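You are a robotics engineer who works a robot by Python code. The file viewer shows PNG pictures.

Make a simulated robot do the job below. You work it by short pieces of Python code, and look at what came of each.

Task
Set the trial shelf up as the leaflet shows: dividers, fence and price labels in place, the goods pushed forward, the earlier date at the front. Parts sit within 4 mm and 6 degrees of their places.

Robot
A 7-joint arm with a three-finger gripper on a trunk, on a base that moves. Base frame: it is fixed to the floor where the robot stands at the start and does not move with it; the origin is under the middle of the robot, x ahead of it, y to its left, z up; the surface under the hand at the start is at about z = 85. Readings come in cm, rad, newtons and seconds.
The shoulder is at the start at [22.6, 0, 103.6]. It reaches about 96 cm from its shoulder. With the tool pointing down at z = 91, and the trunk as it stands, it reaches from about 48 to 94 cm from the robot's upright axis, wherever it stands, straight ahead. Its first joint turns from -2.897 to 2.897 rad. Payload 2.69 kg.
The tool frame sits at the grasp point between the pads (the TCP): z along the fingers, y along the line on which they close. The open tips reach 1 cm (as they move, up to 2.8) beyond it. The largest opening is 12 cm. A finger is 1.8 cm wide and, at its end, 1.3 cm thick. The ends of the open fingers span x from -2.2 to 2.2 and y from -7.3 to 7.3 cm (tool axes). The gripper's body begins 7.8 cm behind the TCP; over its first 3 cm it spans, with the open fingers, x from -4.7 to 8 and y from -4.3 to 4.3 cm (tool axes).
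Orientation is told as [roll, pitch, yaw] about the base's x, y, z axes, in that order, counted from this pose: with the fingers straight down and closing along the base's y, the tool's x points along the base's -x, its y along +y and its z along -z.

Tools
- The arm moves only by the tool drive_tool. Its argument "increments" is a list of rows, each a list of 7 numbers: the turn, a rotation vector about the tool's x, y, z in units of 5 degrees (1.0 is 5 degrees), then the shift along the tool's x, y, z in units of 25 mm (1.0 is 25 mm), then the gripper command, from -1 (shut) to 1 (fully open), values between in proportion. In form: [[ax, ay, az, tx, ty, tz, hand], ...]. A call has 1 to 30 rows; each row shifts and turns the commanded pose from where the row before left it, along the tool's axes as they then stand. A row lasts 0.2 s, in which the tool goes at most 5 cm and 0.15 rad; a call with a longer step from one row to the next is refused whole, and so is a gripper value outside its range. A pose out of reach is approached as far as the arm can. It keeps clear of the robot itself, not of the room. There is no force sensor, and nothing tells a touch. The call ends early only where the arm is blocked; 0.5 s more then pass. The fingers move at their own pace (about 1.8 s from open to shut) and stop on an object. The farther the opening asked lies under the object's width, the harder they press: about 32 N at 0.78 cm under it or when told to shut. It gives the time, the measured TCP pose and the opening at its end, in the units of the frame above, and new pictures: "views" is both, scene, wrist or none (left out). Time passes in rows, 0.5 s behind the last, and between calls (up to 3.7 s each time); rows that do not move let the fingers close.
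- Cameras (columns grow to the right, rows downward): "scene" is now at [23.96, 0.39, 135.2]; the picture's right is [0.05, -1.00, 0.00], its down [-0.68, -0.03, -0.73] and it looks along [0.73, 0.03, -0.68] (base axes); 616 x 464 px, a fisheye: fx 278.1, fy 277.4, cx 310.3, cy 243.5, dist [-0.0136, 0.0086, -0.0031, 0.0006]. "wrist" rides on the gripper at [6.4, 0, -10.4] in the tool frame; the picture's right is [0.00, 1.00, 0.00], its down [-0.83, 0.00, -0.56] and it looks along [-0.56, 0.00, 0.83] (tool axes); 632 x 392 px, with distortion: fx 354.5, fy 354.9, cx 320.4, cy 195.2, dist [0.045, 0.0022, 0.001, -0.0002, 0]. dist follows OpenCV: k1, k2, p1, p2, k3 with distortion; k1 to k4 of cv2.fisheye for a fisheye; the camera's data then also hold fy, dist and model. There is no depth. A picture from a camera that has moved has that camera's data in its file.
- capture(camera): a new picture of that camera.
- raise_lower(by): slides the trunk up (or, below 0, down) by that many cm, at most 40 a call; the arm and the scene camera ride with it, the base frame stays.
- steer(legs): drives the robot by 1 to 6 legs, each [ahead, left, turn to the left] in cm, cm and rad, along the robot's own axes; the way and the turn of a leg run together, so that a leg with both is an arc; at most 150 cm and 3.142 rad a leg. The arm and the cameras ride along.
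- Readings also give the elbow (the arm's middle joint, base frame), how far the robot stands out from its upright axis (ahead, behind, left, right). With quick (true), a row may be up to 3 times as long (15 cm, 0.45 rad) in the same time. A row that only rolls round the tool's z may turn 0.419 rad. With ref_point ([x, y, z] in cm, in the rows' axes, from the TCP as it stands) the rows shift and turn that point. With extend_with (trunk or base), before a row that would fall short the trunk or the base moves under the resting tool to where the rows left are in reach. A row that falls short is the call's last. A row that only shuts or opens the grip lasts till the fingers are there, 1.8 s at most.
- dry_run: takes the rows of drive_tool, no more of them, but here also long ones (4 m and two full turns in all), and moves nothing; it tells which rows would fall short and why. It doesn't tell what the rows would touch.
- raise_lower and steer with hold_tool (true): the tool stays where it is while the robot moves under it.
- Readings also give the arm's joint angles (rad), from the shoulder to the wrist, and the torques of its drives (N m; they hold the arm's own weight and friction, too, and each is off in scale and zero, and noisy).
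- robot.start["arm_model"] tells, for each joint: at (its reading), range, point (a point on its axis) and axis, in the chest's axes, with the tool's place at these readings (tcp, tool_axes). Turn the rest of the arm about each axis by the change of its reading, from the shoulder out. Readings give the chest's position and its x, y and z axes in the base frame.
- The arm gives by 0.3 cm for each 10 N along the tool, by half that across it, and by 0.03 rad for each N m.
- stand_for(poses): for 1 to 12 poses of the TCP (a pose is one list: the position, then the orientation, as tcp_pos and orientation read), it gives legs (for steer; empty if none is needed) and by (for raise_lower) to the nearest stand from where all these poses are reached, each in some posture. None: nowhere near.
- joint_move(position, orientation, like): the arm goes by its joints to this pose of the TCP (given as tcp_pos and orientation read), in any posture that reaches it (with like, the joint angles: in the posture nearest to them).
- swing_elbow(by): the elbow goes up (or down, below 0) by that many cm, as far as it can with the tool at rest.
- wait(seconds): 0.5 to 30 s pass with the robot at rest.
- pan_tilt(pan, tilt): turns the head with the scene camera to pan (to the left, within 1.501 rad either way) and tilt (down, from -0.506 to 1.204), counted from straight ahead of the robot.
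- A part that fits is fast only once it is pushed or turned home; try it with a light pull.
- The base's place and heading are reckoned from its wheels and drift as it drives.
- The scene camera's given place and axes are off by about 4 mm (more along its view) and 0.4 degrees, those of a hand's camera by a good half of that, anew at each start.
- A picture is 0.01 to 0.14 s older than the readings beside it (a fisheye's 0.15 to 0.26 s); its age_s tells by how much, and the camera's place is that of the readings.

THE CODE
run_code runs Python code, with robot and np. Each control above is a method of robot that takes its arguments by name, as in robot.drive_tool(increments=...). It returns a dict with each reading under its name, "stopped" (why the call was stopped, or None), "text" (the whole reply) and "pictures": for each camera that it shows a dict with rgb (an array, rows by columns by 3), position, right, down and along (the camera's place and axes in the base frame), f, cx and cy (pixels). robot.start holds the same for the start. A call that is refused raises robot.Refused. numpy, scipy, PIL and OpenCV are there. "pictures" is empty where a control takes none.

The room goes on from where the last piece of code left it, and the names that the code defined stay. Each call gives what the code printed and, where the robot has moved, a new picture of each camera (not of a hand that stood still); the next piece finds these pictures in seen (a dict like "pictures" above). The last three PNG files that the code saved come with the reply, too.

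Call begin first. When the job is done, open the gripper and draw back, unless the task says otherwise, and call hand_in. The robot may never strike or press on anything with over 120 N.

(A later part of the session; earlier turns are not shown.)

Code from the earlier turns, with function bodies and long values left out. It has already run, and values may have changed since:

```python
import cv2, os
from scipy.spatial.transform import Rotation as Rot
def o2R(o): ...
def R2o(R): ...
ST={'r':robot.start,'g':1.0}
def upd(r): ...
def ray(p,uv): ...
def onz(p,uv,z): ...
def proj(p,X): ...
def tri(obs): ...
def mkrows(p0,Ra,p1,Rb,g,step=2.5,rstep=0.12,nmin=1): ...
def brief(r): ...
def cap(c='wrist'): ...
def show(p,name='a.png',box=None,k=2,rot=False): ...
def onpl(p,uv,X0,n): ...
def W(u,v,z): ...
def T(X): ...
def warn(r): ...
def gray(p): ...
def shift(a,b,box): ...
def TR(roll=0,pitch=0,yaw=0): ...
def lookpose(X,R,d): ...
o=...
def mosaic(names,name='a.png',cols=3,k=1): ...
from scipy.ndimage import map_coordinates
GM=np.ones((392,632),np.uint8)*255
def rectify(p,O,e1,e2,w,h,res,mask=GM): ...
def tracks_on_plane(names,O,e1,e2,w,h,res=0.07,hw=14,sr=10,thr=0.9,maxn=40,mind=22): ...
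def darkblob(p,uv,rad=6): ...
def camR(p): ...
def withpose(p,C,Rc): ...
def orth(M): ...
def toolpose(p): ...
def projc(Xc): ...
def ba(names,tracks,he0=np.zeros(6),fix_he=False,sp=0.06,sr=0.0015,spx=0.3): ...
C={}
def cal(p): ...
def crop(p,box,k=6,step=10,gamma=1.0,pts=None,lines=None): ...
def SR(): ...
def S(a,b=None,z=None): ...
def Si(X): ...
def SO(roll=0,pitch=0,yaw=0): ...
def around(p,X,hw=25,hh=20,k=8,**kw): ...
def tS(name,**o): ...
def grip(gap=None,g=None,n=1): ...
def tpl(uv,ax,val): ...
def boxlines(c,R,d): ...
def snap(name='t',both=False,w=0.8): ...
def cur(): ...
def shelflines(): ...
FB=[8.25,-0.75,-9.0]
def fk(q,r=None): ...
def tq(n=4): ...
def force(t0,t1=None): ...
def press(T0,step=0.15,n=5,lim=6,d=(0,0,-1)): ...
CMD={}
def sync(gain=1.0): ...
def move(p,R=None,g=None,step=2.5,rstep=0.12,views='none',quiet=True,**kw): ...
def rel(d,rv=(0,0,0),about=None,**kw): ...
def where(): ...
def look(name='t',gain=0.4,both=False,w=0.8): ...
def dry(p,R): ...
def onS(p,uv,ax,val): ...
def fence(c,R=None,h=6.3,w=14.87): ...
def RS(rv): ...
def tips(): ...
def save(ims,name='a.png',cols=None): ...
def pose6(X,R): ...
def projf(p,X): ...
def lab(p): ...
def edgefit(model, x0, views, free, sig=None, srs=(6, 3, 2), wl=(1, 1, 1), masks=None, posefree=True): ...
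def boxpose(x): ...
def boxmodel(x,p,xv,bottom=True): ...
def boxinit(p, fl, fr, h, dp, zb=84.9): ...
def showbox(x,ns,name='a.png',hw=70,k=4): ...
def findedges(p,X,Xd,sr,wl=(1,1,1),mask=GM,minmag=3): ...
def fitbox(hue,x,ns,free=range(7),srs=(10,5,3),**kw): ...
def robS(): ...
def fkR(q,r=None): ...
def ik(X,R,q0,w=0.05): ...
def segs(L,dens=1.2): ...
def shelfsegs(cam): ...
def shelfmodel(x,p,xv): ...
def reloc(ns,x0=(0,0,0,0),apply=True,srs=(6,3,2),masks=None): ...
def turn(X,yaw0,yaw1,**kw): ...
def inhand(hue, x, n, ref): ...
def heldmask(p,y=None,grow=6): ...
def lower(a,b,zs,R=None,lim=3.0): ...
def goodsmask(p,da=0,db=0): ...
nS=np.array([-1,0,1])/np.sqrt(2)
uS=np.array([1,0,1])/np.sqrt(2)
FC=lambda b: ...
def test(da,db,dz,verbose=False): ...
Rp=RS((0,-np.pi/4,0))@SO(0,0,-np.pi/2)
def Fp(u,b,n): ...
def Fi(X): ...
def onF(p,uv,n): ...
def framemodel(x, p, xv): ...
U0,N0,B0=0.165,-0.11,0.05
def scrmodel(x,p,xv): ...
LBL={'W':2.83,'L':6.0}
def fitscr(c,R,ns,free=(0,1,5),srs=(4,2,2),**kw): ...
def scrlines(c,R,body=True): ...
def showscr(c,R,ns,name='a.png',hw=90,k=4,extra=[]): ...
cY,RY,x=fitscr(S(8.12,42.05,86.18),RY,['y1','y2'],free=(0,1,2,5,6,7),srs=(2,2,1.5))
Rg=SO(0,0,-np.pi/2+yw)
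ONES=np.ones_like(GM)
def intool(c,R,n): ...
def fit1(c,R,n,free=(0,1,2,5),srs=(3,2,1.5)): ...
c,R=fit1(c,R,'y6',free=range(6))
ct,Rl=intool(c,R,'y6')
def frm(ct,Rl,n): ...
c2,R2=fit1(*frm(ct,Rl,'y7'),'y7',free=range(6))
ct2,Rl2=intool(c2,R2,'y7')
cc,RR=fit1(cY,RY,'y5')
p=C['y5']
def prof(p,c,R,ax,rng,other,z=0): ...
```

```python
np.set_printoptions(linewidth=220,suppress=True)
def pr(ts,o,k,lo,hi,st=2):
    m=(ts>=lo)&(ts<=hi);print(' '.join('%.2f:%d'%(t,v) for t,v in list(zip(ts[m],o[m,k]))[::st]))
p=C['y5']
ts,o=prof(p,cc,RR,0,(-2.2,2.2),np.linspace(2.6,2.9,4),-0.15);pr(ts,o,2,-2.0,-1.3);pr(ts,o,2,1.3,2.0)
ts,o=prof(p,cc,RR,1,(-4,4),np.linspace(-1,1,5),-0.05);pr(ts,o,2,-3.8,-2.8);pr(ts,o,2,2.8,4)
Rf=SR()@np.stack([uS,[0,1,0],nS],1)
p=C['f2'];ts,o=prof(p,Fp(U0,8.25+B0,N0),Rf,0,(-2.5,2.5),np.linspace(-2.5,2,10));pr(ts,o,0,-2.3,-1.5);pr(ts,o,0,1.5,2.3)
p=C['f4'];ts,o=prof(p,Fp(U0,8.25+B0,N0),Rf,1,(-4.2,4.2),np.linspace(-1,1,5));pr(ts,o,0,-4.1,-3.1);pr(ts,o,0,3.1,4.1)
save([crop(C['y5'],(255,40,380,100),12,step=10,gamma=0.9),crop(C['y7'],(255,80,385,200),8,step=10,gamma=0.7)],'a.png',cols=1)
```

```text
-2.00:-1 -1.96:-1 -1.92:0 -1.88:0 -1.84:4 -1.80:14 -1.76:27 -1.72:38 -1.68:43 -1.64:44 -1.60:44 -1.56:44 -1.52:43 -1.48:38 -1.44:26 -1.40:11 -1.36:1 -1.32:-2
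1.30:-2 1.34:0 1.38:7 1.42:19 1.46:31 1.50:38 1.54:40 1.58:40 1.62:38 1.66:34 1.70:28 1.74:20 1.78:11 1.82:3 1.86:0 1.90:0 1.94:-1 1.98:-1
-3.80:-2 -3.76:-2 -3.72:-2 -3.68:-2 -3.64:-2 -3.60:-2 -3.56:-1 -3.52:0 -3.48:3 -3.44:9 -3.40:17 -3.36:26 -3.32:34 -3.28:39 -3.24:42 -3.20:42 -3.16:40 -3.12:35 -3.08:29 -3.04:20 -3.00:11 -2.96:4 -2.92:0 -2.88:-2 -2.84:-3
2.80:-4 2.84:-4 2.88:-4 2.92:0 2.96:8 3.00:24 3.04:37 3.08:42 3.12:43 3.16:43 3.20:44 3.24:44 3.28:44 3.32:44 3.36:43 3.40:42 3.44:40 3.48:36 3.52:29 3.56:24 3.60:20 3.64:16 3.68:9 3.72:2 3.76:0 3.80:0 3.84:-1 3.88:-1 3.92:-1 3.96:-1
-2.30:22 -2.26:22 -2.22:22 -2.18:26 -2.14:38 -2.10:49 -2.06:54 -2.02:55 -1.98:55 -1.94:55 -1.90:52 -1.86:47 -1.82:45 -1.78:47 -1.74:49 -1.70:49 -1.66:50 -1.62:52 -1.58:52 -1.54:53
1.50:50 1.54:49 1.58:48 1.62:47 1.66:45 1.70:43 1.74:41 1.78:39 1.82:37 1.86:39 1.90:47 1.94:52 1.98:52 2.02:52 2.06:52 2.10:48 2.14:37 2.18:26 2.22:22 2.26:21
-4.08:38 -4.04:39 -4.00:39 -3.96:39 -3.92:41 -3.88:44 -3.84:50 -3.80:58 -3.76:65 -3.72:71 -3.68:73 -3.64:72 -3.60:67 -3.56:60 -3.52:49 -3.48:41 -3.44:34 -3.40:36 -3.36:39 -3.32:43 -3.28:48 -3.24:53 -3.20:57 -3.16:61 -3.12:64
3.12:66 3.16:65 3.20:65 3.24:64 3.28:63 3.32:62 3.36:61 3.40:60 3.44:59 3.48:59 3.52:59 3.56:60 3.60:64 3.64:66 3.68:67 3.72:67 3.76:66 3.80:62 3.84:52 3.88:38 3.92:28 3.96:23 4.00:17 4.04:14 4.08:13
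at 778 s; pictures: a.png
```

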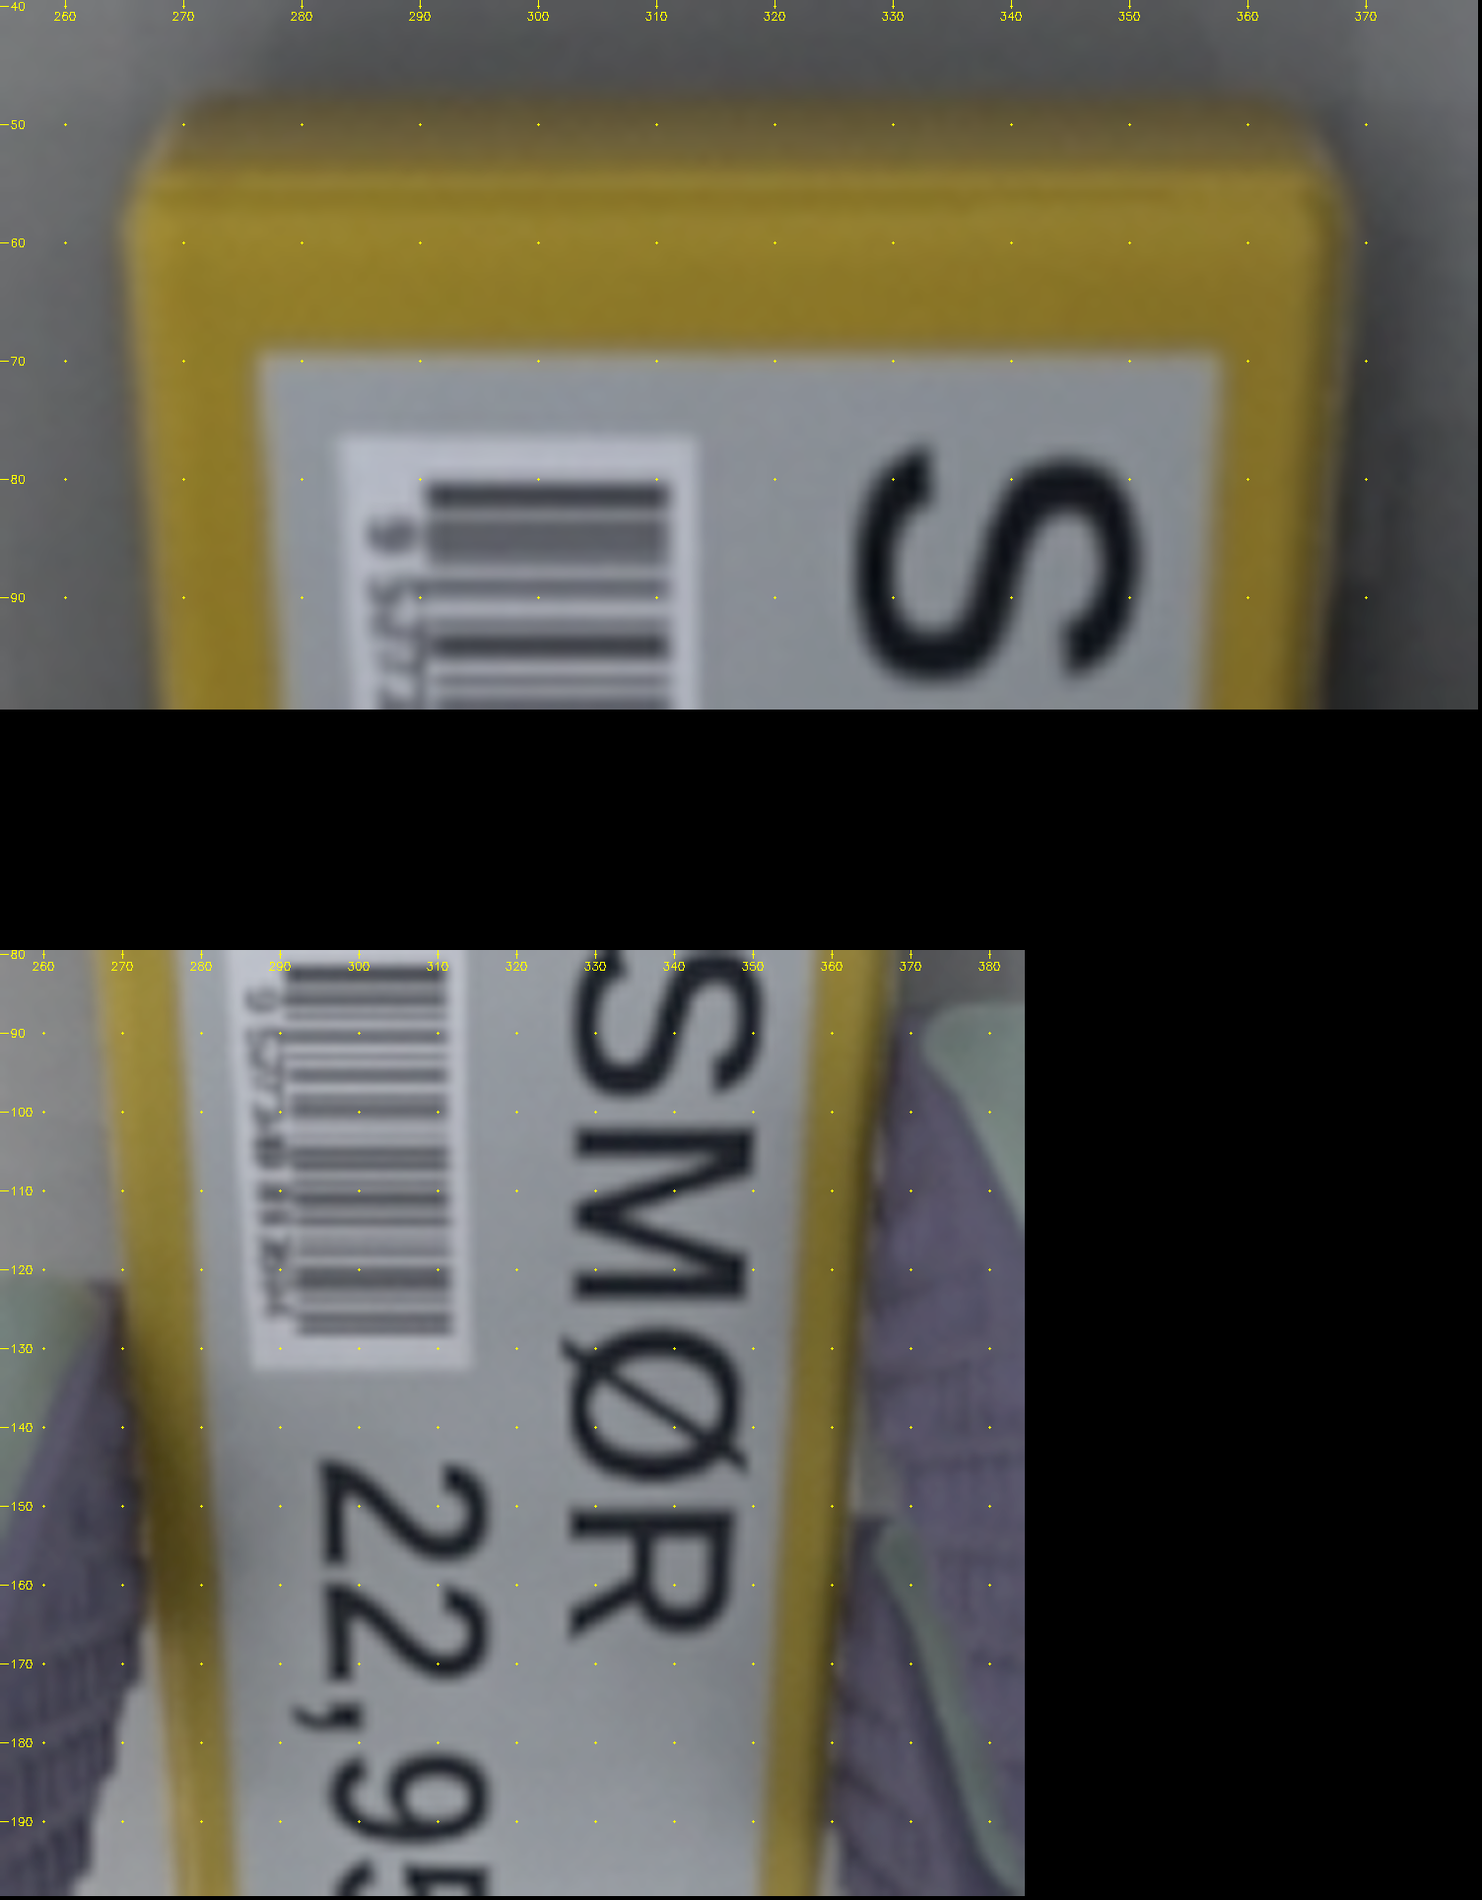

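```python
HELD={'ct':ct2,'Rl':Rl2}
Rf=SR()@np.stack([uS,[0,1,0],nS],1)
def toolfor(u,b,h,Rw=None):
    # label bottom centre h above the rim top
    Rw=Rf if Rw is None else Rw
    Rt=Rw@HELD['Rl'].T;c=Fp(U0+u,b+B0,N0+h)+Rw[:,2]*1.2
    return c-Rt@HELD['ct'],Rt
def carry(b):
    s=Si(CMD['p']);move(S(s[0],s[1],95),step=1.5)
    move(S(-6,30,97),SO(0,0,-np.pi/2),step=2.0)
    t,Rt=toolfor(0,b,8);move(S(Si(t)[0],max(b,16),Si(t)[2]),Rt,step=2.0,rstep=0.08);move(t,Rt,step=2.0);look('t')
    t,Rt=toolfor(0,b,2.5);move(t,Rt,step=1.0)
carry(FB[0]);look('p1')
def frlines():
    L=[]
    for c in FB:
        for W,Ln in ((4.284,7.7),(3.74,7.14)):
            L.append(([Fp(U0+i*W/2,c+B0+j*Ln/2,N0) for i,j in ((-1,-1),(1,-1),(1,1),(-1,1),(-1,-1))],(0,255,255)))
    return L
c2,R2=fit1(*frm(HELD['ct'],HELD['Rl'],'p1'),'p1',free=range(6));intool(c2,R2,'p1')
save([crop(C['p1'],(200,0,450,370),4,step=20,gamma=0.9,lines=scrlines(c2,R2,False)+frlines())],'b.png')
```

```text
S pos [-11.65   8.33  95.94] rpy mrad [  780.25     0.61 -1571.01] cmd err [0.07 0.11 0.02] [-2.71  6.44  1.92] gap 3.6
S pos [-7.7   8.17 92.02] rpy mrad [  788.01     1.2  -1570.78] cmd err [ 0.13 -0.05 -0.01] [-2.13 -1.32  2.14] gap 3.6
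fit [-0.001, -0.012, -0.042, -0.003, -0.001, -0.0, 2.81, 6.0] n [52] med [0.03]
label top centre in tool [0.06 0.03 2.16] rot mrad [ 0.3 -4.3 -3.8]
at 788 s; pictures: scene, wrist, b.png
```

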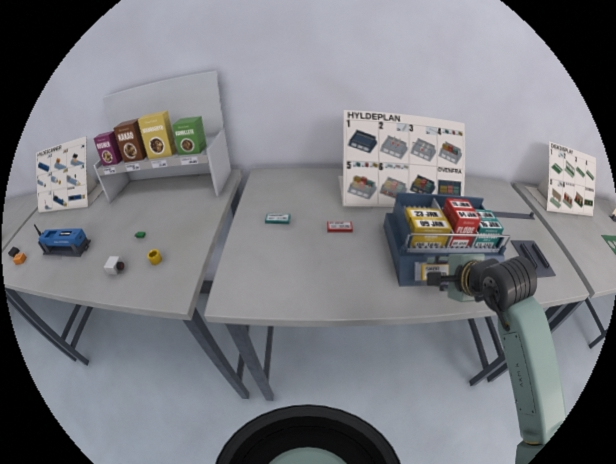

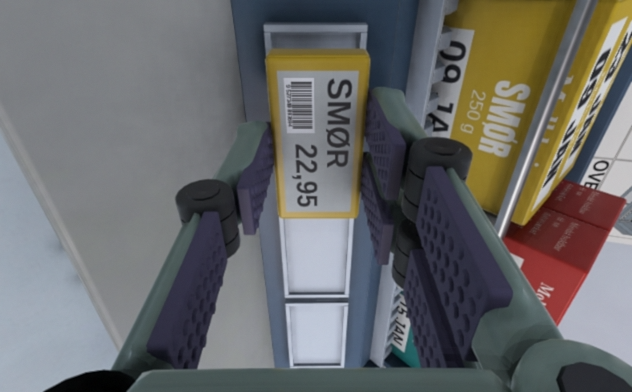

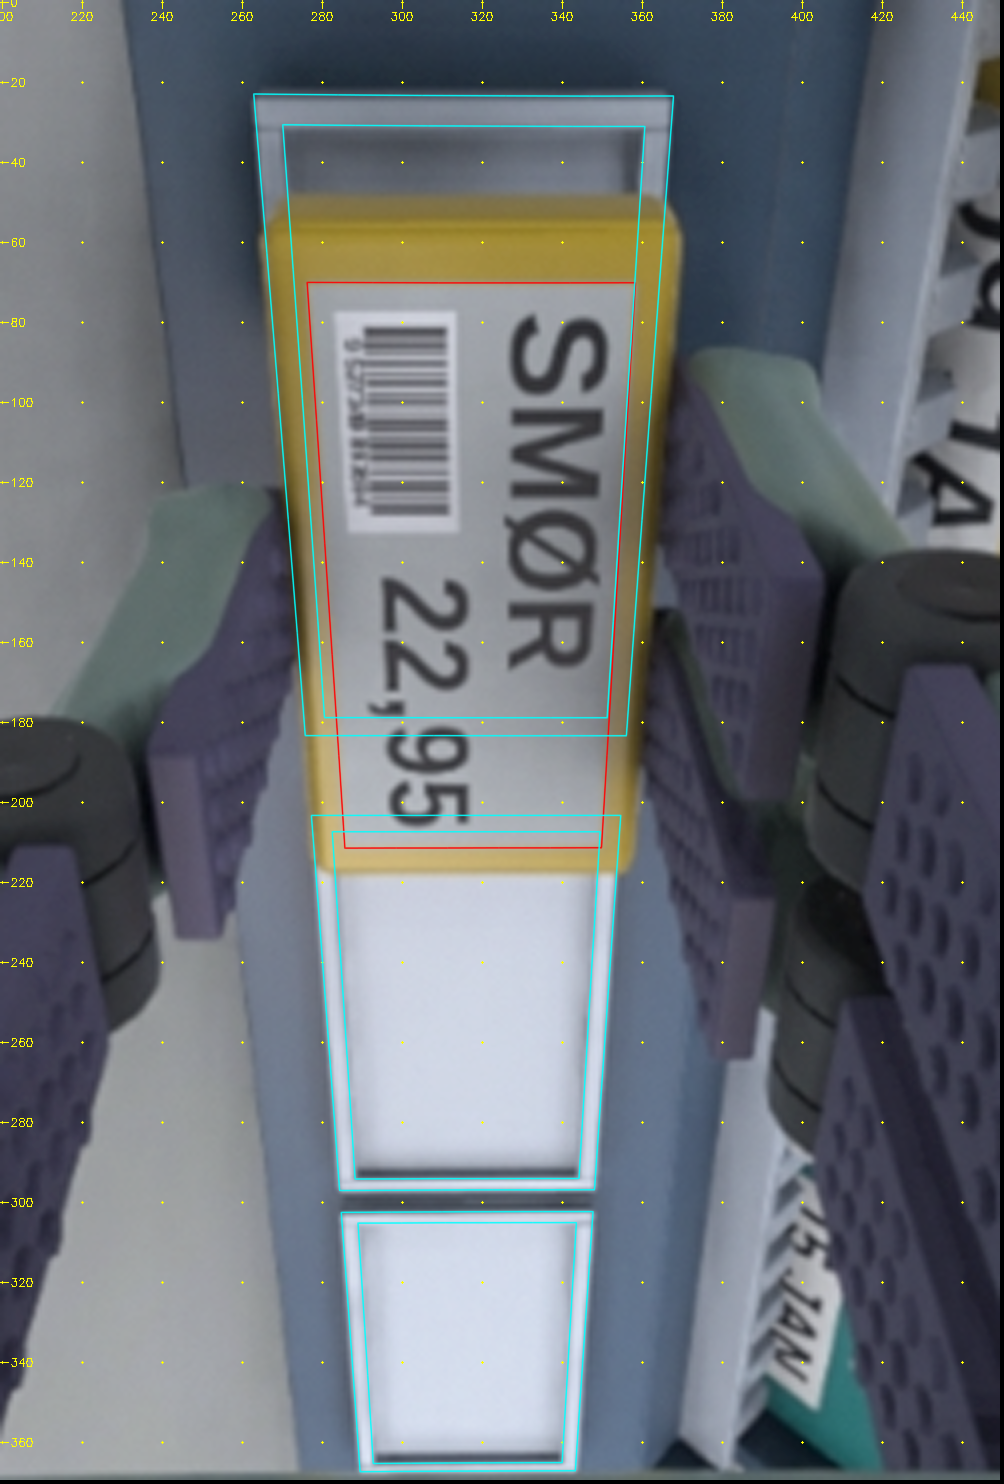

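```python
HM=np.ones_like(GM)
cv2.fillPoly(HM,[np.array([(0,116),(274,116),(280,160),(265,210),(258,239),(243,239),(243,392),(0,392)],np.int32),np.array([(363,82),(632,82),(632,392),(388,392),(388,268),(375,268),(357,200)],np.int32)],0);HM[364:]=0
PLACED=[]
def lblmask(p,m,c,R):
    pts=np.vstack(boxlines(c-R[:,2]*0.6,R,(3.7,7.1,1.25)))
    cv2.fillConvexPoly(m,cv2.convexHull(np.clip(projf(p,pts),-2000,2000).astype(np.int32)),0)
def frm2(x,p,xv): return framemodel([U0+x[0]-x[3]*TGT['b'],N0+x[1],B0+x[2],B0+x[2],B0+x[2],4.284,7.702,x[3]],p,xv)
TGT={'b':FB[0]}
def relpose(n,show=True):
    p=C[n]
    c,R=fit1(*frm(HELD['ct'],HELD['Rl'],n),n,free=range(6),srs=(2,1.5));intool(c,R,n)
    m=HM.copy();lblmask(p,m,c,R)
    for b in PLACED: lblmask(p,m,Fp(U0,b+B0,N0+0.93),Rf)
    x,d=edgefit(frm2,[0,0,0,0],[p],range(4),sig=[0.1,0.1,0.1,0.003],srs=(2,1.5),masks=[m],posefree=False)
    cb=Fi(c-R[:,2]*1.2);e=cb-[U0+x[0],TGT['b']+B0+x[2],N0+x[1]]
    rv=Rot.from_matrix(Rf.T@R).as_rotvec();rv[2]+=x[3]
    print('>> label bottom vs rim (u,b,n)',np.round(e,3),'rot mrad (u,b,n)',np.round(rv*1000,1))
    return e,rv
def corr(e,rv,h,gain=1.0,step=0.4,tu=0.0):
    d=np.array([-(e[0]-tu)*gain,-e[1]*gain,h-e[2]])
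    about=CMD['p']+CMD['R'][:,2]*3.3
    rel(SR().T@Rf@d,SR().T@Rf@(-rv*gain*0.7),about=about,step=step)
e,rv=relpose('p1')
corr(e,rv,1.0,0.6);look('p2',0);e,rv=relpose('p2')
corr(e,rv,0.3,0.7);look('p3',0);e,rv=relpose('p3')
save([crop(C['p3'],(240,20,400,260),6,step=20,gamma=0.9)],'b.png')
```

```text
fit [-0.001, -0.012, -0.042, -0.003, -0.001, -0.0, 2.81, 6.0] n [52] med [0.03]
label top centre in tool [0.06 0.03 2.16] rot mrad [ 0.3 -4.3 -3.8]
fit [-0.006, 0.013, -0.014, -0.001] n [57] med [0.09]
>> label bottom vs rim (u,b,n) [ 0.1  -0.06  2.34] rot mrad (u,b,n) [-3.5 -2.3  2.3]
S pos [-6.85  8.28 91.07] rpy mrad [  787.67     1.61 -1570.21] cmd err [0.02 0.05 0.04] [-2.57 -1.44  1.5 ] gap 3.6
fit [-0.001, -0.012, -0.041, -0.003, -0.0, 0.0, 2.81, 6.0] n [52] med [0.04]
label top centre in tool [0.06 0.03 2.16] rot mrad [ 0.9 -4.1 -4. ]
fit [-0.043, 0.045, 0.036, -0.001] n [55] med [0.12]
>> label bottom vs rim (u,b,n) [0.06 0.01 1.04] rot mrad (u,b,n) [-2.5 -1.4  2.7]
S pos [-6.41  8.26 90.54] rpy mrad [  787.55     1.9  -1570.11] cmd err [-0.04  0.03  0.06] [-4.11 -2.02  1.65] gap 3.6
fit [-0.001, -0.012, -0.041, -0.003, -0.001, 0.0, 2.81, 6.0] n [52] med [0.04]
label top centre in tool [0.06 0.03 2.16] rot mrad [ 0.5 -4.2 -4. ]
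fit [-0.021, 0.118, 0.078, -0.001] n [62] med [0.13]
>> label bottom vs rim (u,b,n) [-0.02 -0.06  0.28] rot mrad (u,b,n) [-2.4 -1.6  2.3]
at 792 s; pictures: scene, wrist, b.png
```

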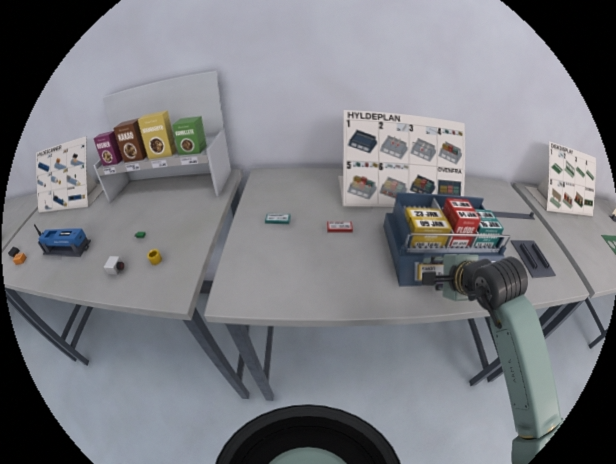

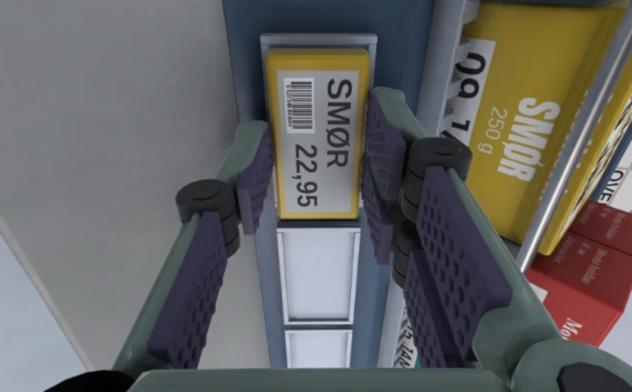

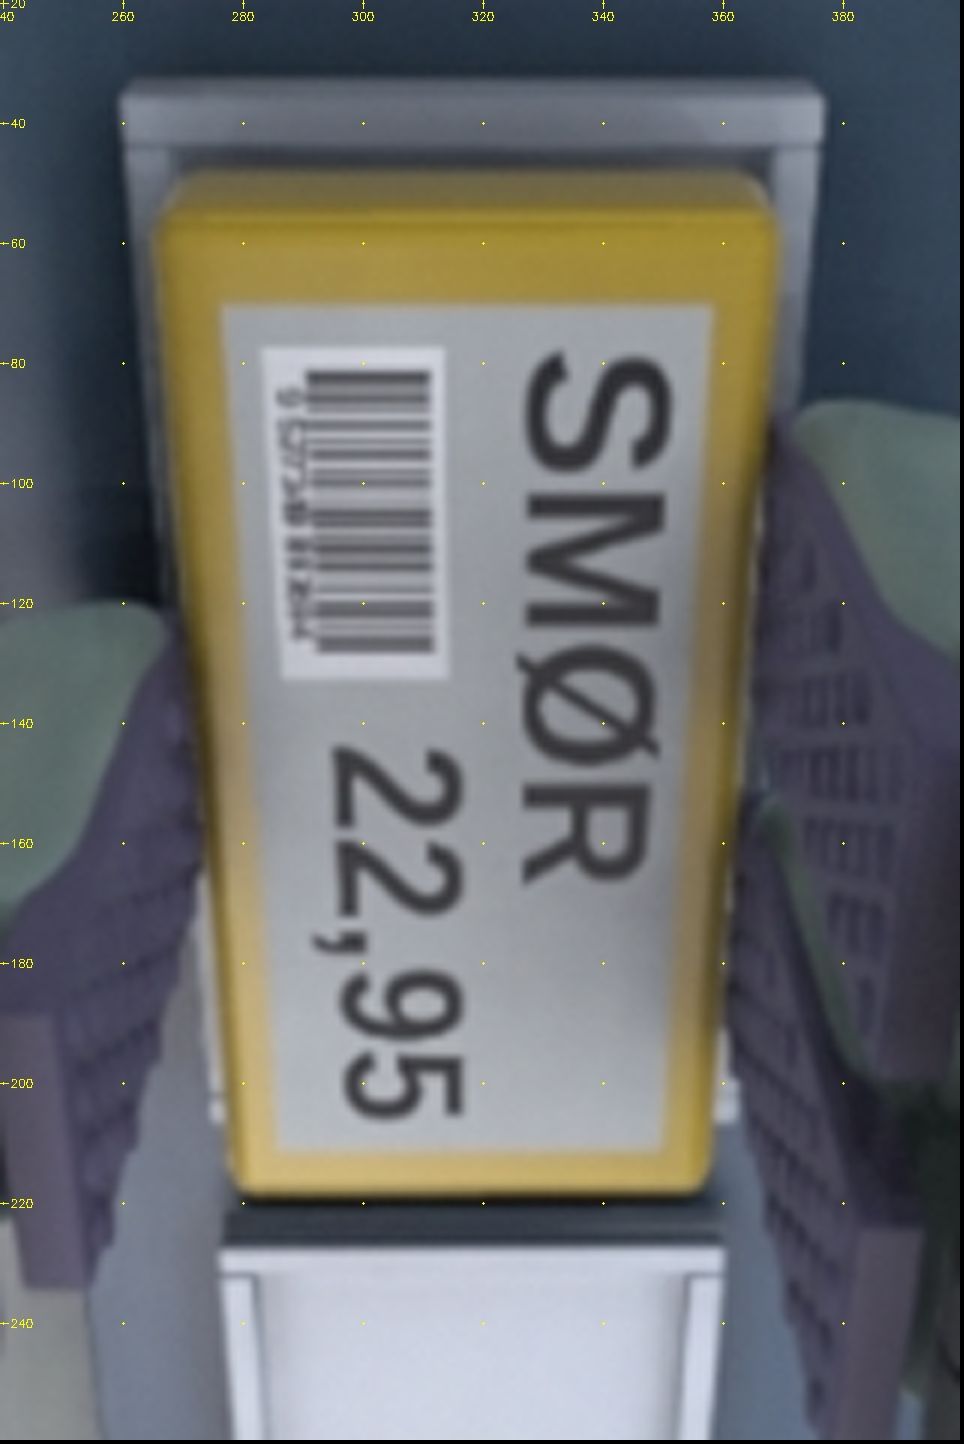

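```python
def fn(T0):
    F=force(T0);f=np.array([F@uS,F[1],F@nS]);print('   force (u,b,n)',np.round(f,2));return f
T0=tq(3)
corr(e,rv,0.1,0.7,step=0.15);look('p4',0);e,rv=relpose('p4');fn(T0)
corr(e,rv,-0.1,0.6,step=0.15);look('p5',0);e,rv=relpose('p5');f=fn(T0)
save([crop(C[n],(240,20,400,260),4,step=20,gamma=0.9) for n in ('p4','p5')],'b.png')
```

```text
S pos [-6.28  8.24 90.4 ] rpy mrad [  788.06     2.16 -1570.63] cmd err [-0.05 -0.02  0.04] [-5.47 -3.33  1.09] gap 3.6
fit [-0.001, -0.013, -0.042, -0.003, -0.002, 0.0, 2.81, 6.0] n [52] med [0.04]
label top centre in tool [0.06 0.03 2.16] rot mrad [-0.5 -3.8 -4. ]
fit [-0.055, 0.083, 0.017, -0.0] n [63] med [0.1]
>> label bottom vs rim (u,b,n) [ 0.01 -0.01  0.12] rot mrad (u,b,n) [-2.2 -3.2  2.2]
force on tool (S axes) N [ 0.19 -0.1  -0.19] torque [ 0.   -0.02  0.03]
   force (u,b,n) [-0.   -0.1  -0.26]
S pos [-6.01  8.22 90.27] rpy mrad [  786.93    11.61 -1569.71] cmd err [ 0.06 -0.04  0.06] [ 2.69 -3.55  2.  ] gap 3.6
fit [-0.001, -0.013, -0.042, -0.003, 0.001, -0.0, 2.81, 6.0] n [52] med [0.06]
label top centre in tool [0.06 0.03 2.16] rot mrad [ 2.  -4.1 -3.6]
fit [-0.036, 0.008, 0.007, -0.001] n [63] med [0.11]
>> label bottom vs rim (u,b,n) [ 0.08 -0.   -0.08] rot mrad (u,b,n) [ 4.9  0.4 -4.7]
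force on tool (S axes) N [ 0.52 -0.13 -0.09] torque [0.02 0.05 0.02]
   force (u,b,n) [ 0.31 -0.13 -0.43]
at 796 s; pictures: scene, wrist, b.png
```

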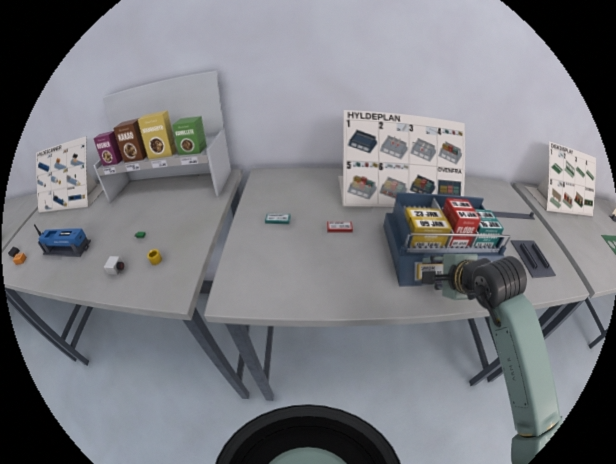

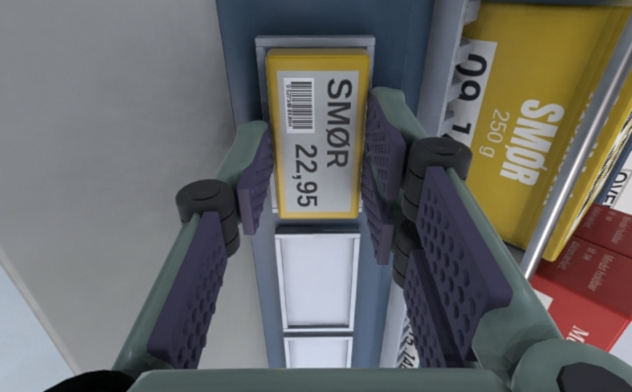

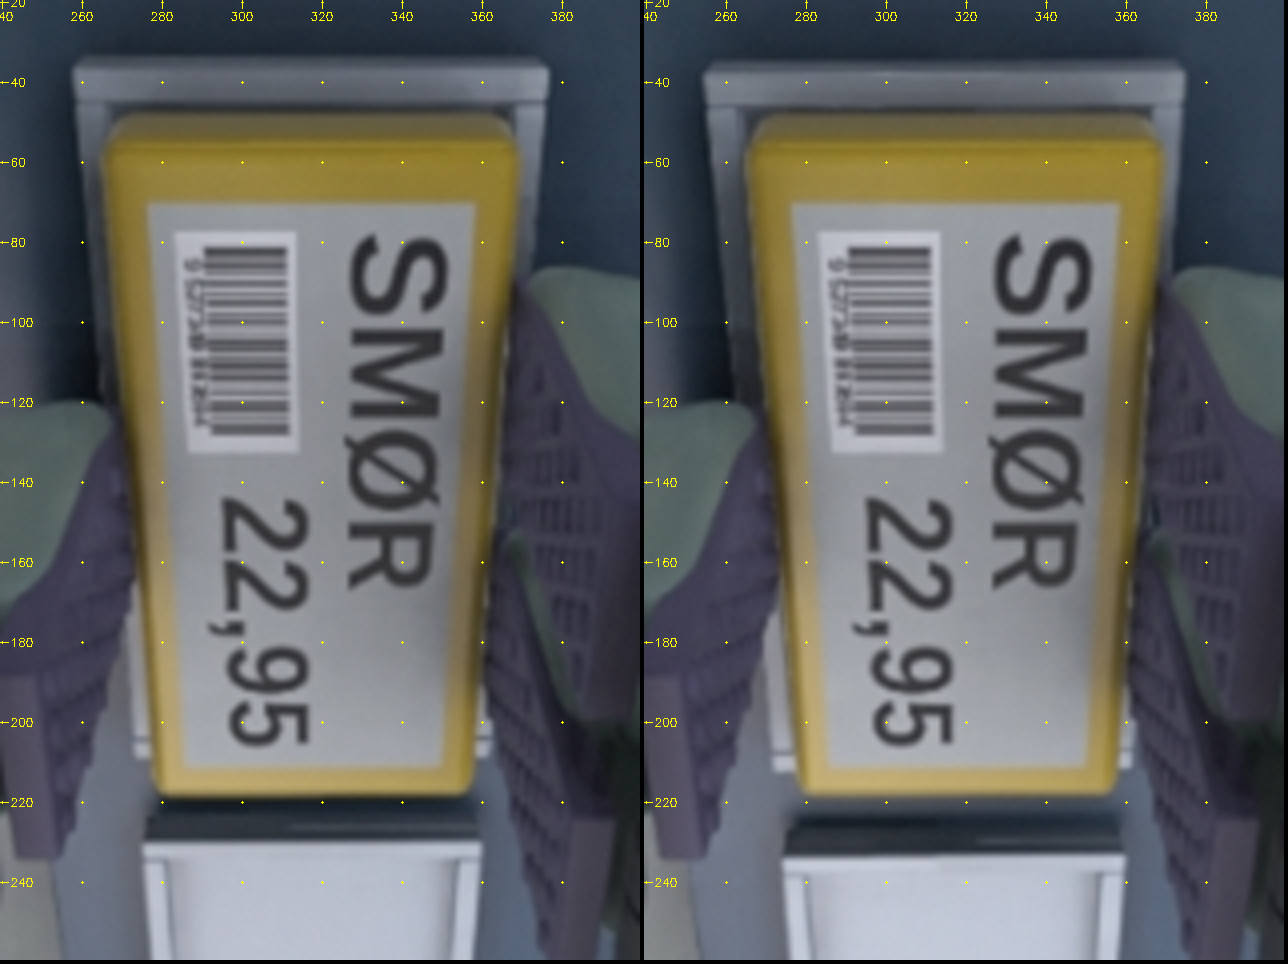

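```python
corr(e,rv*0,-0.22,0.8,step=0.15);look('p6',0);e,rv=relpose('p6');f=fn(T0)
if f[2]<2:
    corr(e,rv*0,e[2]-0.12,0.5,step=0.15);look('p7',0);e,rv=relpose('p7');f=fn(T0)
save([crop(C[n],(240,20,400,260),4,step=20,gamma=0.9) for n in ('p6','p7') if n in C],'b.png')
```

```text
S pos [-6.09  8.15 90.07] rpy mrad [  786.2     10.22 -1568.76] cmd err [-0.07 -0.12  0.  ] [ 1.3  -2.81  2.96] gap 3.6
fit [-0.001, -0.013, -0.043, -0.003, -0.0, -0.0, 2.81, 6.0] n [52] med [0.04]
label top centre in tool [0.06 0.03 2.16] rot mrad [ 1.  -3.9 -3.7]
fit [-0.107, 0.061, -0.038, -0.001] n [60] med [0.12]
>> label bottom vs rim (u,b,n) [-0.05 -0.03 -0.22] rot mrad (u,b,n) [ 4.7  0.2 -2.9]
force on tool (S axes) N [ 0.13 -0.69 -0.18] torque [-0.01 -0.12  0.  ]
   force (u,b,n) [-0.03 -0.69 -0.22]
S pos [-5.91  8.12 90.07] rpy mrad [  786.51     5.83 -1573.98] cmd err [ 0.   -0.17  0.07] [-3.1  -3.12 -2.25] gap 3.6
fit [-0.0, -0.013, -0.043, -0.005, -0.0, 0.0, 2.81, 6.0] n [52] med [0.04]
label top centre in tool [0.06 0.03 2.16] rot mrad [ 1.2 -6.1 -4. ]
fit [-0.03, 0.008, -0.04, -0.001] n [64] med [0.14]
>> label bottom vs rim (u,b,n) [-0.   -0.09 -0.3 ] rot mrad (u,b,n) [-4.3  0.1 -3.5]
force on tool (S axes) N [-1.24 -1.14  1.75] torque [-0.15 -0.18 -0.32]
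   force (u,b,n) [ 0.36 -1.14  2.11]
at 799 s; pictures: scene, wrist, b.png
```

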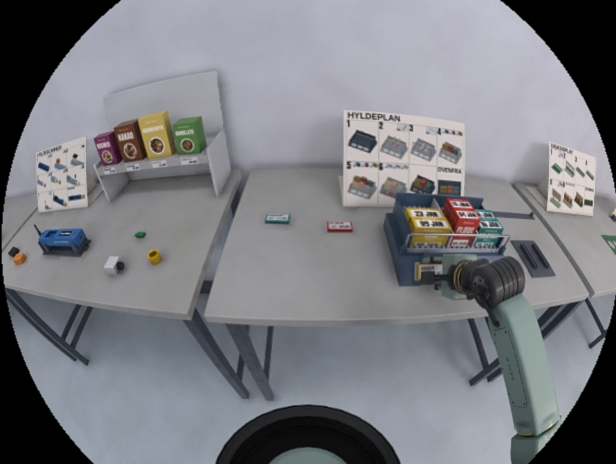

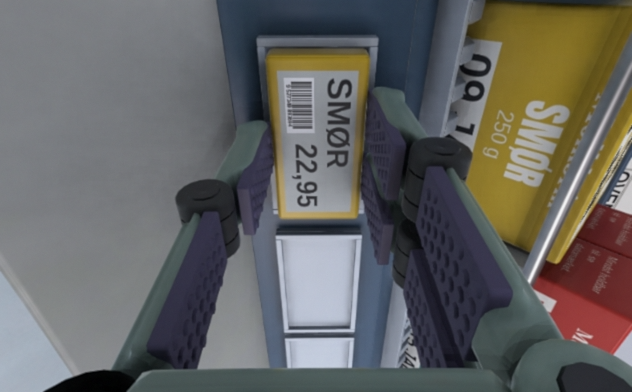

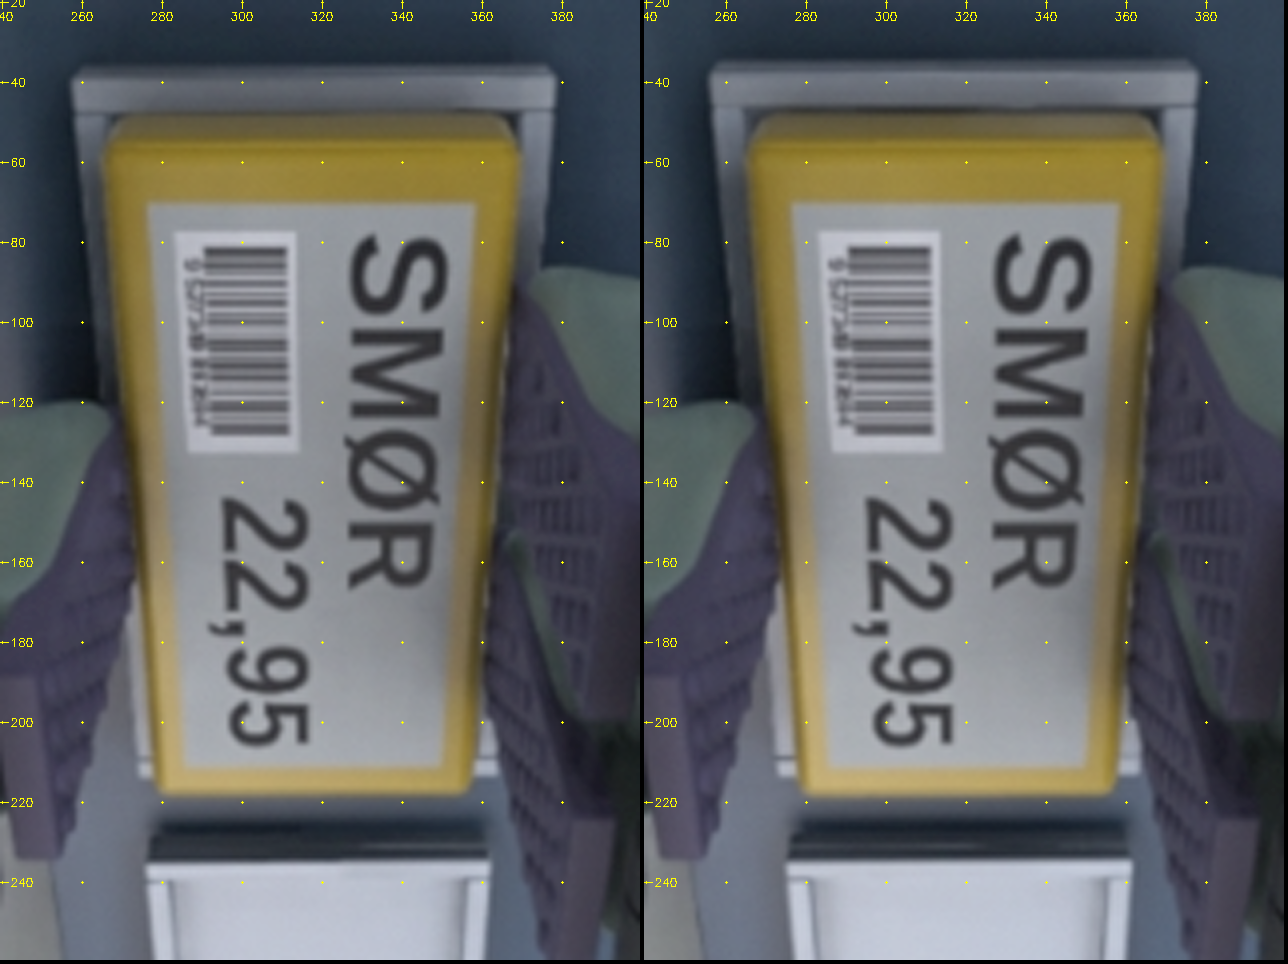

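```python
for i in range(4):
    rel(-nS*0.1,step=0.15);look('p8',0,w=0.5);e,rv=relpose('p8');f=fn(T0)
    if f[2]>10: break
save([crop(C[n],(240,20,400,260),4,step=20,gamma=0.9) for n in ('p7','p8') if n in C],'b.png')
```

```text
S pos [-5.91  8.12 90.07] rpy mrad [  787.58     6.91 -1574.41] cmd err [-0.07 -0.16  0.14] [-2.02 -4.2  -2.7 ] gap 3.6
fit [-0.0, -0.012, -0.041, -0.005, 0.001, 0.0, 2.81, 6.0] n [52] med [0.04]
label top centre in tool [0.06 0.03 2.16] rot mrad [ 2. -6. -4.]
fit [-0.025, 0.002, -0.039, -0.0] n [64] med [0.14]
>> label bottom vs rim (u,b,n) [-0.   -0.08 -0.29] rot mrad (u,b,n) [-3.7 -0.2 -3.7]
force on tool (S axes) N [-0.58 -1.56  2.13] torque [-0.22  0.12 -0.24]
   force (u,b,n) [ 1.09 -1.56  1.91]
S pos [-5.91  8.12 90.07] rpy mrad [  787.08     6.39 -1574.37] cmd err [-0.14 -0.17  0.21] [-2.54 -3.69 -2.66] gap 3.6
fit [-0.001, -0.013, -0.042, -0.005, -0.0, -0.0, 2.81, 6.0] n [52] med [0.05]
label top centre in tool [0.06 0.03 2.16] rot mrad [ 1.2 -6.1 -3.8]
fit [-0.028, 0.009, -0.04, -0.001] n [64] med [0.14]
>> label bottom vs rim (u,b,n) [-0.   -0.08 -0.3 ] rot mrad (u,b,n) [-4.1 -0.4 -3.7]
force on tool (S axes) N [-3.   -0.99  4.01] torque [-0.18  0.01 -0.32]
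   force (u,b,n) [ 0.72 -0.99  4.95]
S pos [-5.91  8.12 90.07] rpy mrad [  787.01     6.44 -1573.84] cmd err [-0.21 -0.16  0.28] [-2.49 -3.62 -2.13] gap 3.6
fit [-0.001, -0.012, -0.041, -0.005, 0.0, -0.0, 2.81, 6.0] n [52] med [0.04]
label top centre in tool [0.06 0.03 2.16] rot mrad [ 1.3 -6.3 -3.8]
fit [-0.027, 0.002, -0.039, -0.001] n [64] med [0.14]
>> label bottom vs rim (u,b,n) [-0.   -0.08 -0.29] rot mrad (u,b,n) [-3.9 -0.3 -3.7]
force on tool (S axes) N [-4.87 -1.21  5.94] torque [-0.04  0.06 -0.17]
   force (u,b,n) [ 0.76 -1.21  7.65]
S pos [-5.91  8.12 90.07] rpy mrad [  786.93     6.48 -1573.84] cmd err [-0.28 -0.16  0.35] [-2.45 -3.54 -2.13] gap 3.6
fit [-0.001, -0.012, -0.043, -0.006, -0.002, 0.0, 2.81, 6.0] n [52] med [0.04]
label top centre in tool [0.06 0.03 2.16] rot mrad [-0.6 -7.1 -4.2]
fit [-0.028, 0.004, -0.037, -0.001] n [64] med [0.15]
>> label bottom vs rim (u,b,n) [-0.   -0.08 -0.29] rot mrad (u,b,n) [-4.7 -2.2 -3.3]
force on tool (S axes) N [-6.25 -1.09  8.35] torque [ 0.03  0.29 -0.16]
   force (u,b,n) [ 1.49 -1.09 10.33]
at 802 s; pictures: scene, wrist, b.png
```

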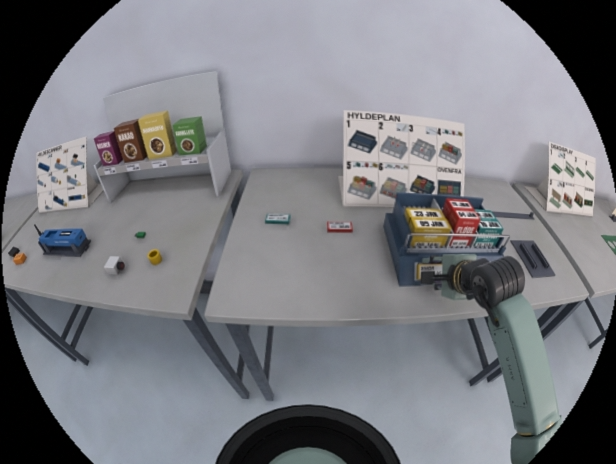

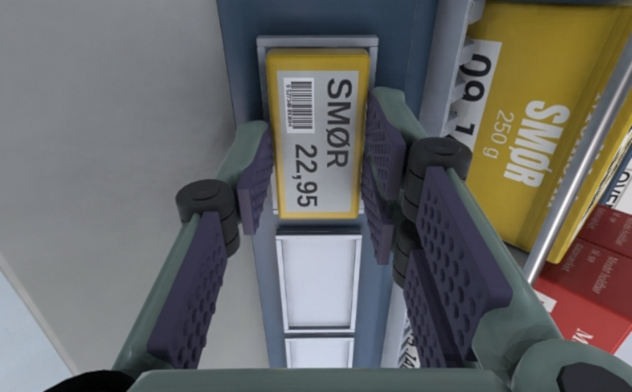

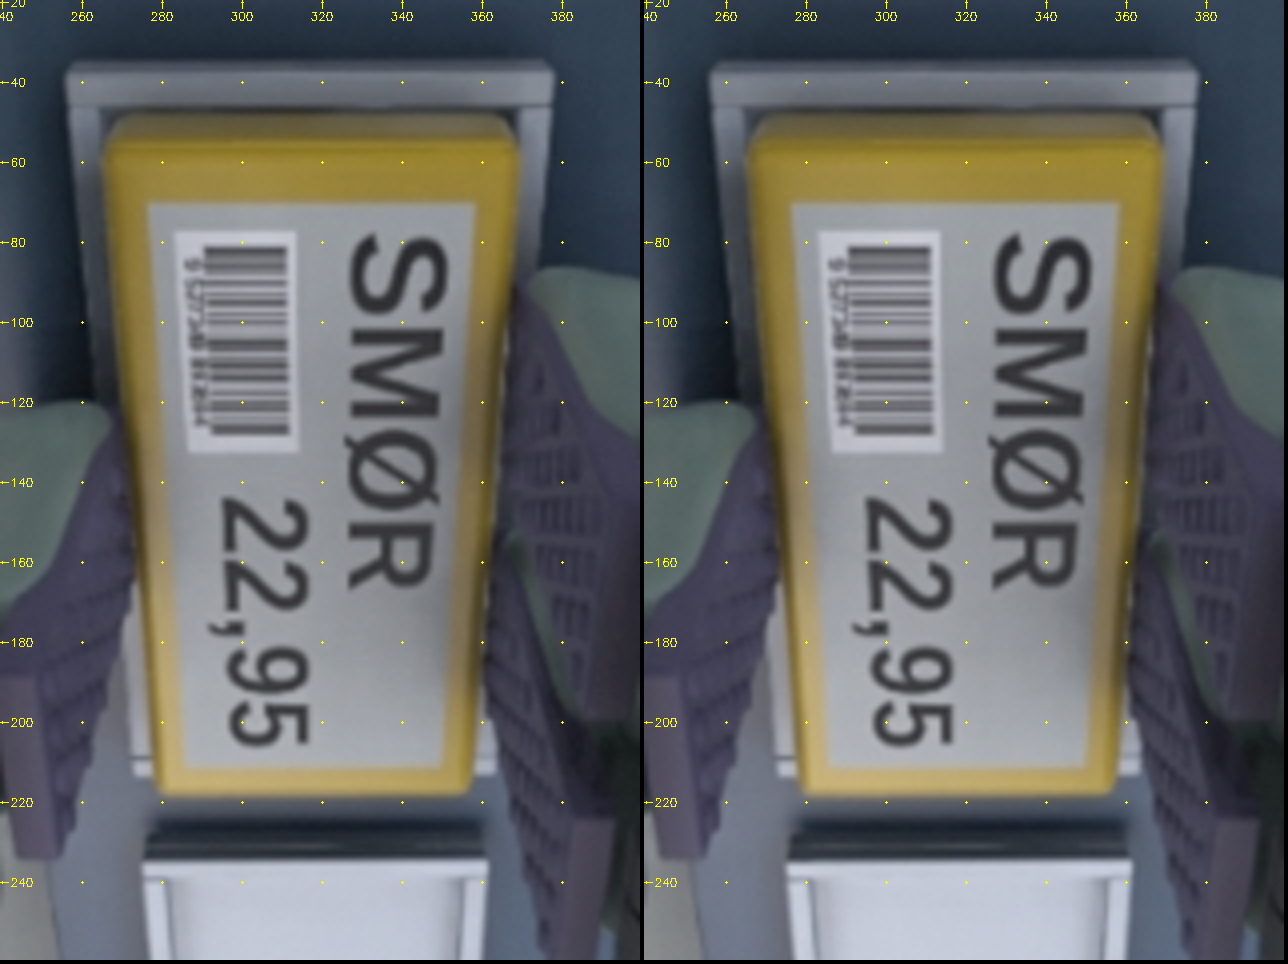

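```python
rel(nS*0.45,step=0.2);look('p9',0,w=0.5);e,rv=relpose('p9');f=fn(T0)
for i in range(2):
    rel(nS*0.1,step=0.15);look('p9',0,w=0.5);e,rv=relpose('p9');f=fn(T0)
    if e[2]>-0.2 or f[2]<-2.5: break
```

```text
S pos [-5.92  8.11 90.06] rpy mrad [  786.41     6.63 -1574.79] cmd err [ 0.04 -0.18  0.03] [-2.3  -3.02 -3.07] gap 3.6
fit [-0.002, -0.011, -0.041, -0.006, -0.001, 0.0, 2.81, 6.0] n [52] med [0.03]
label top centre in tool [0.06 0.03 2.16] rot mrad [ 0.7 -6.5 -4.1]
fit [-0.034, 0.017, -0.047, -0.0] n [64] med [0.15]
>> label bottom vs rim (u,b,n) [-0.   -0.09 -0.31] rot mrad (u,b,n) [-4.6 -0.3 -3.7]
force on tool (S axes) N [ 1.93 -1.68  0.59] torque [-0.24  0.35 -0.28]
   force (u,b,n) [ 1.78 -1.68 -0.95]
S pos [-5.92  8.11 90.06] rpy mrad [  786.48     6.71 -1574.74] cmd err [ 0.11 -0.18 -0.04] [-2.22 -3.1  -3.02] gap 3.6
fit [-0.001, -0.011, -0.041, -0.006, -0.001, 0.0, 2.81, 6.0] n [52] med [0.03]
label top centre in tool [0.06 0.03 2.16] rot mrad [ 0.5 -6.5 -4.2]
fit [-0.032, 0.02, -0.044, -0.0] n [64] med [0.16]
>> label bottom vs rim (u,b,n) [-0.   -0.09 -0.31] rot mrad (u,b,n) [-4.5 -0.6 -3.6]
force on tool (S axes) N [ 0.56 -1.45  0.03] torque [-0.29 -0.09 -0.32]
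   force (u,b,n) [ 0.42 -1.45 -0.38]
S pos [-5.91  8.11 90.06] rpy mrad [  786.59     6.76 -1574.73] cmd err [ 0.18 -0.18 -0.11] [-2.17 -3.2  -3.01] gap 3.6
fit [-0.0, -0.011, -0.04, -0.005, -0.001, 0.0, 2.81, 6.0] n [52] med [0.04]
label top centre in tool [0.06 0.03 2.16] rot mrad [ 0.7 -6.3 -4.1]
fit [-0.031, 0.02, -0.043, -0.0] n [64] med [0.16]
>> label bottom vs rim (u,b,n) [-0.   -0.09 -0.31] rot mrad (u,b,n) [-4.3 -0.5 -3.7]
force on tool (S axes) N [ 2.62 -1.69 -1.46] torque [-0.4   0.04 -0.36]
   force (u,b,n) [ 0.83 -1.69 -2.89]
at 805 s; pictures: scene, wrist
```

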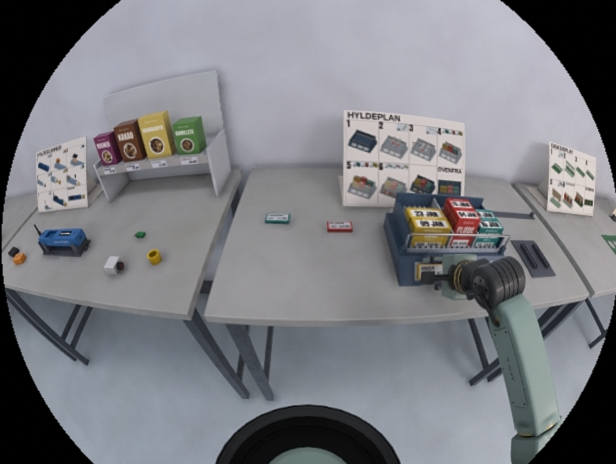

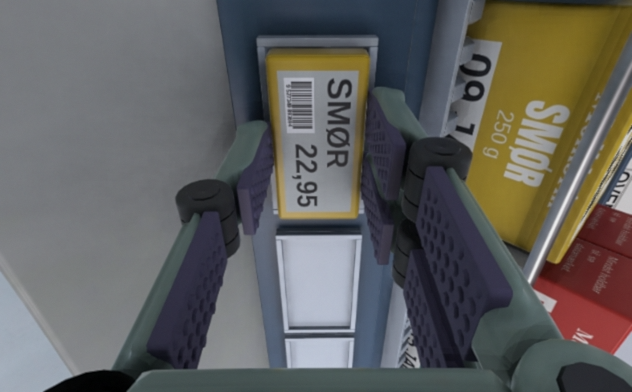

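```python
rel(-nS*0.25+np.array([0,-0.08,0]),step=0.15)
grip(4.8,n=2)
rel(nS*5,step=0.8);look('q1');PLACED.append(FB[0])
c,R=fit1(Fp(U0,FB[0]+B0,N0+0.9),Rf,'q1',free=range(6));print(Fi(c)-[U0,FB[0]+B0,N0],Rot.from_matrix(Rf.T@R).as_rotvec())
save([crop(C['q1'],(220,0,420,260),4,step=20,gamma=0.9,lines=scrlines(c,R,False)+frlines())],'b.png')
rel(nS*4,step=2)
move(S(-11,20,98),Rp);move(S(0,30,98),SO(0,0,-np.pi/2))
move(S(15,31,94),SO(0,0,-np.pi/2));look('y1');print(ST['r']['joint angles'],Si(ST['r']['elbow']))
cL,RL=S(15.1,28.58,86.26),SR()@Rot.from_euler('z',0.006).as_matrix()
showscr(cL,RL,['y1'])
```

```text
gap 4.79 tcp [-5.81  8.31 90.12]
S pos [-9.42  8.12 93.6 ] rpy mrad [  787.09     7.09 -1574.35] cmd err [ 0.03 -0.09  0.06] [-1.84 -3.71 -2.64] gap 4.79
fit [-0.03, -0.079, 0.153, 0.003, -0.002, -0.003, 2.81, 6.0] n [52] med [0.03]
[-0.03 -0.08  1.05] [ 0. -0. -0.]
!! None ['out of reach, approached as far as the arm can: row 5 (row 5: joint 4 at its end (1 is at the shoulder); short by 0.5 cm and 0.0 rad)']
now at [-10.97  19.49  98.05] [1.937, 1.443, -1.08, 2.559, -1.677, 1.299, -0.942]
Traceback (most recent call last):
  File "code123", line 7, in <module>
    move(S(-11,20,98),Rp);move(S(0,30,98),SO(0,0,-np.pi/2))
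    ~~~~^^^^^^^^^^^^^^^^^
  File "code35", line 25, in move
    upd(robot.wait(seconds=0.5));sync();print('now at',Si(CMD['p']),r['joint angles']);raise RuntimeError('move fell short')
                                                                                       ^^^^^^^^^^^^^^^^^^^^^^^^^^^^^^^^^^^^^
RuntimeError: move fell short
at 812 s; pictures: scene, wrist, b.png
```

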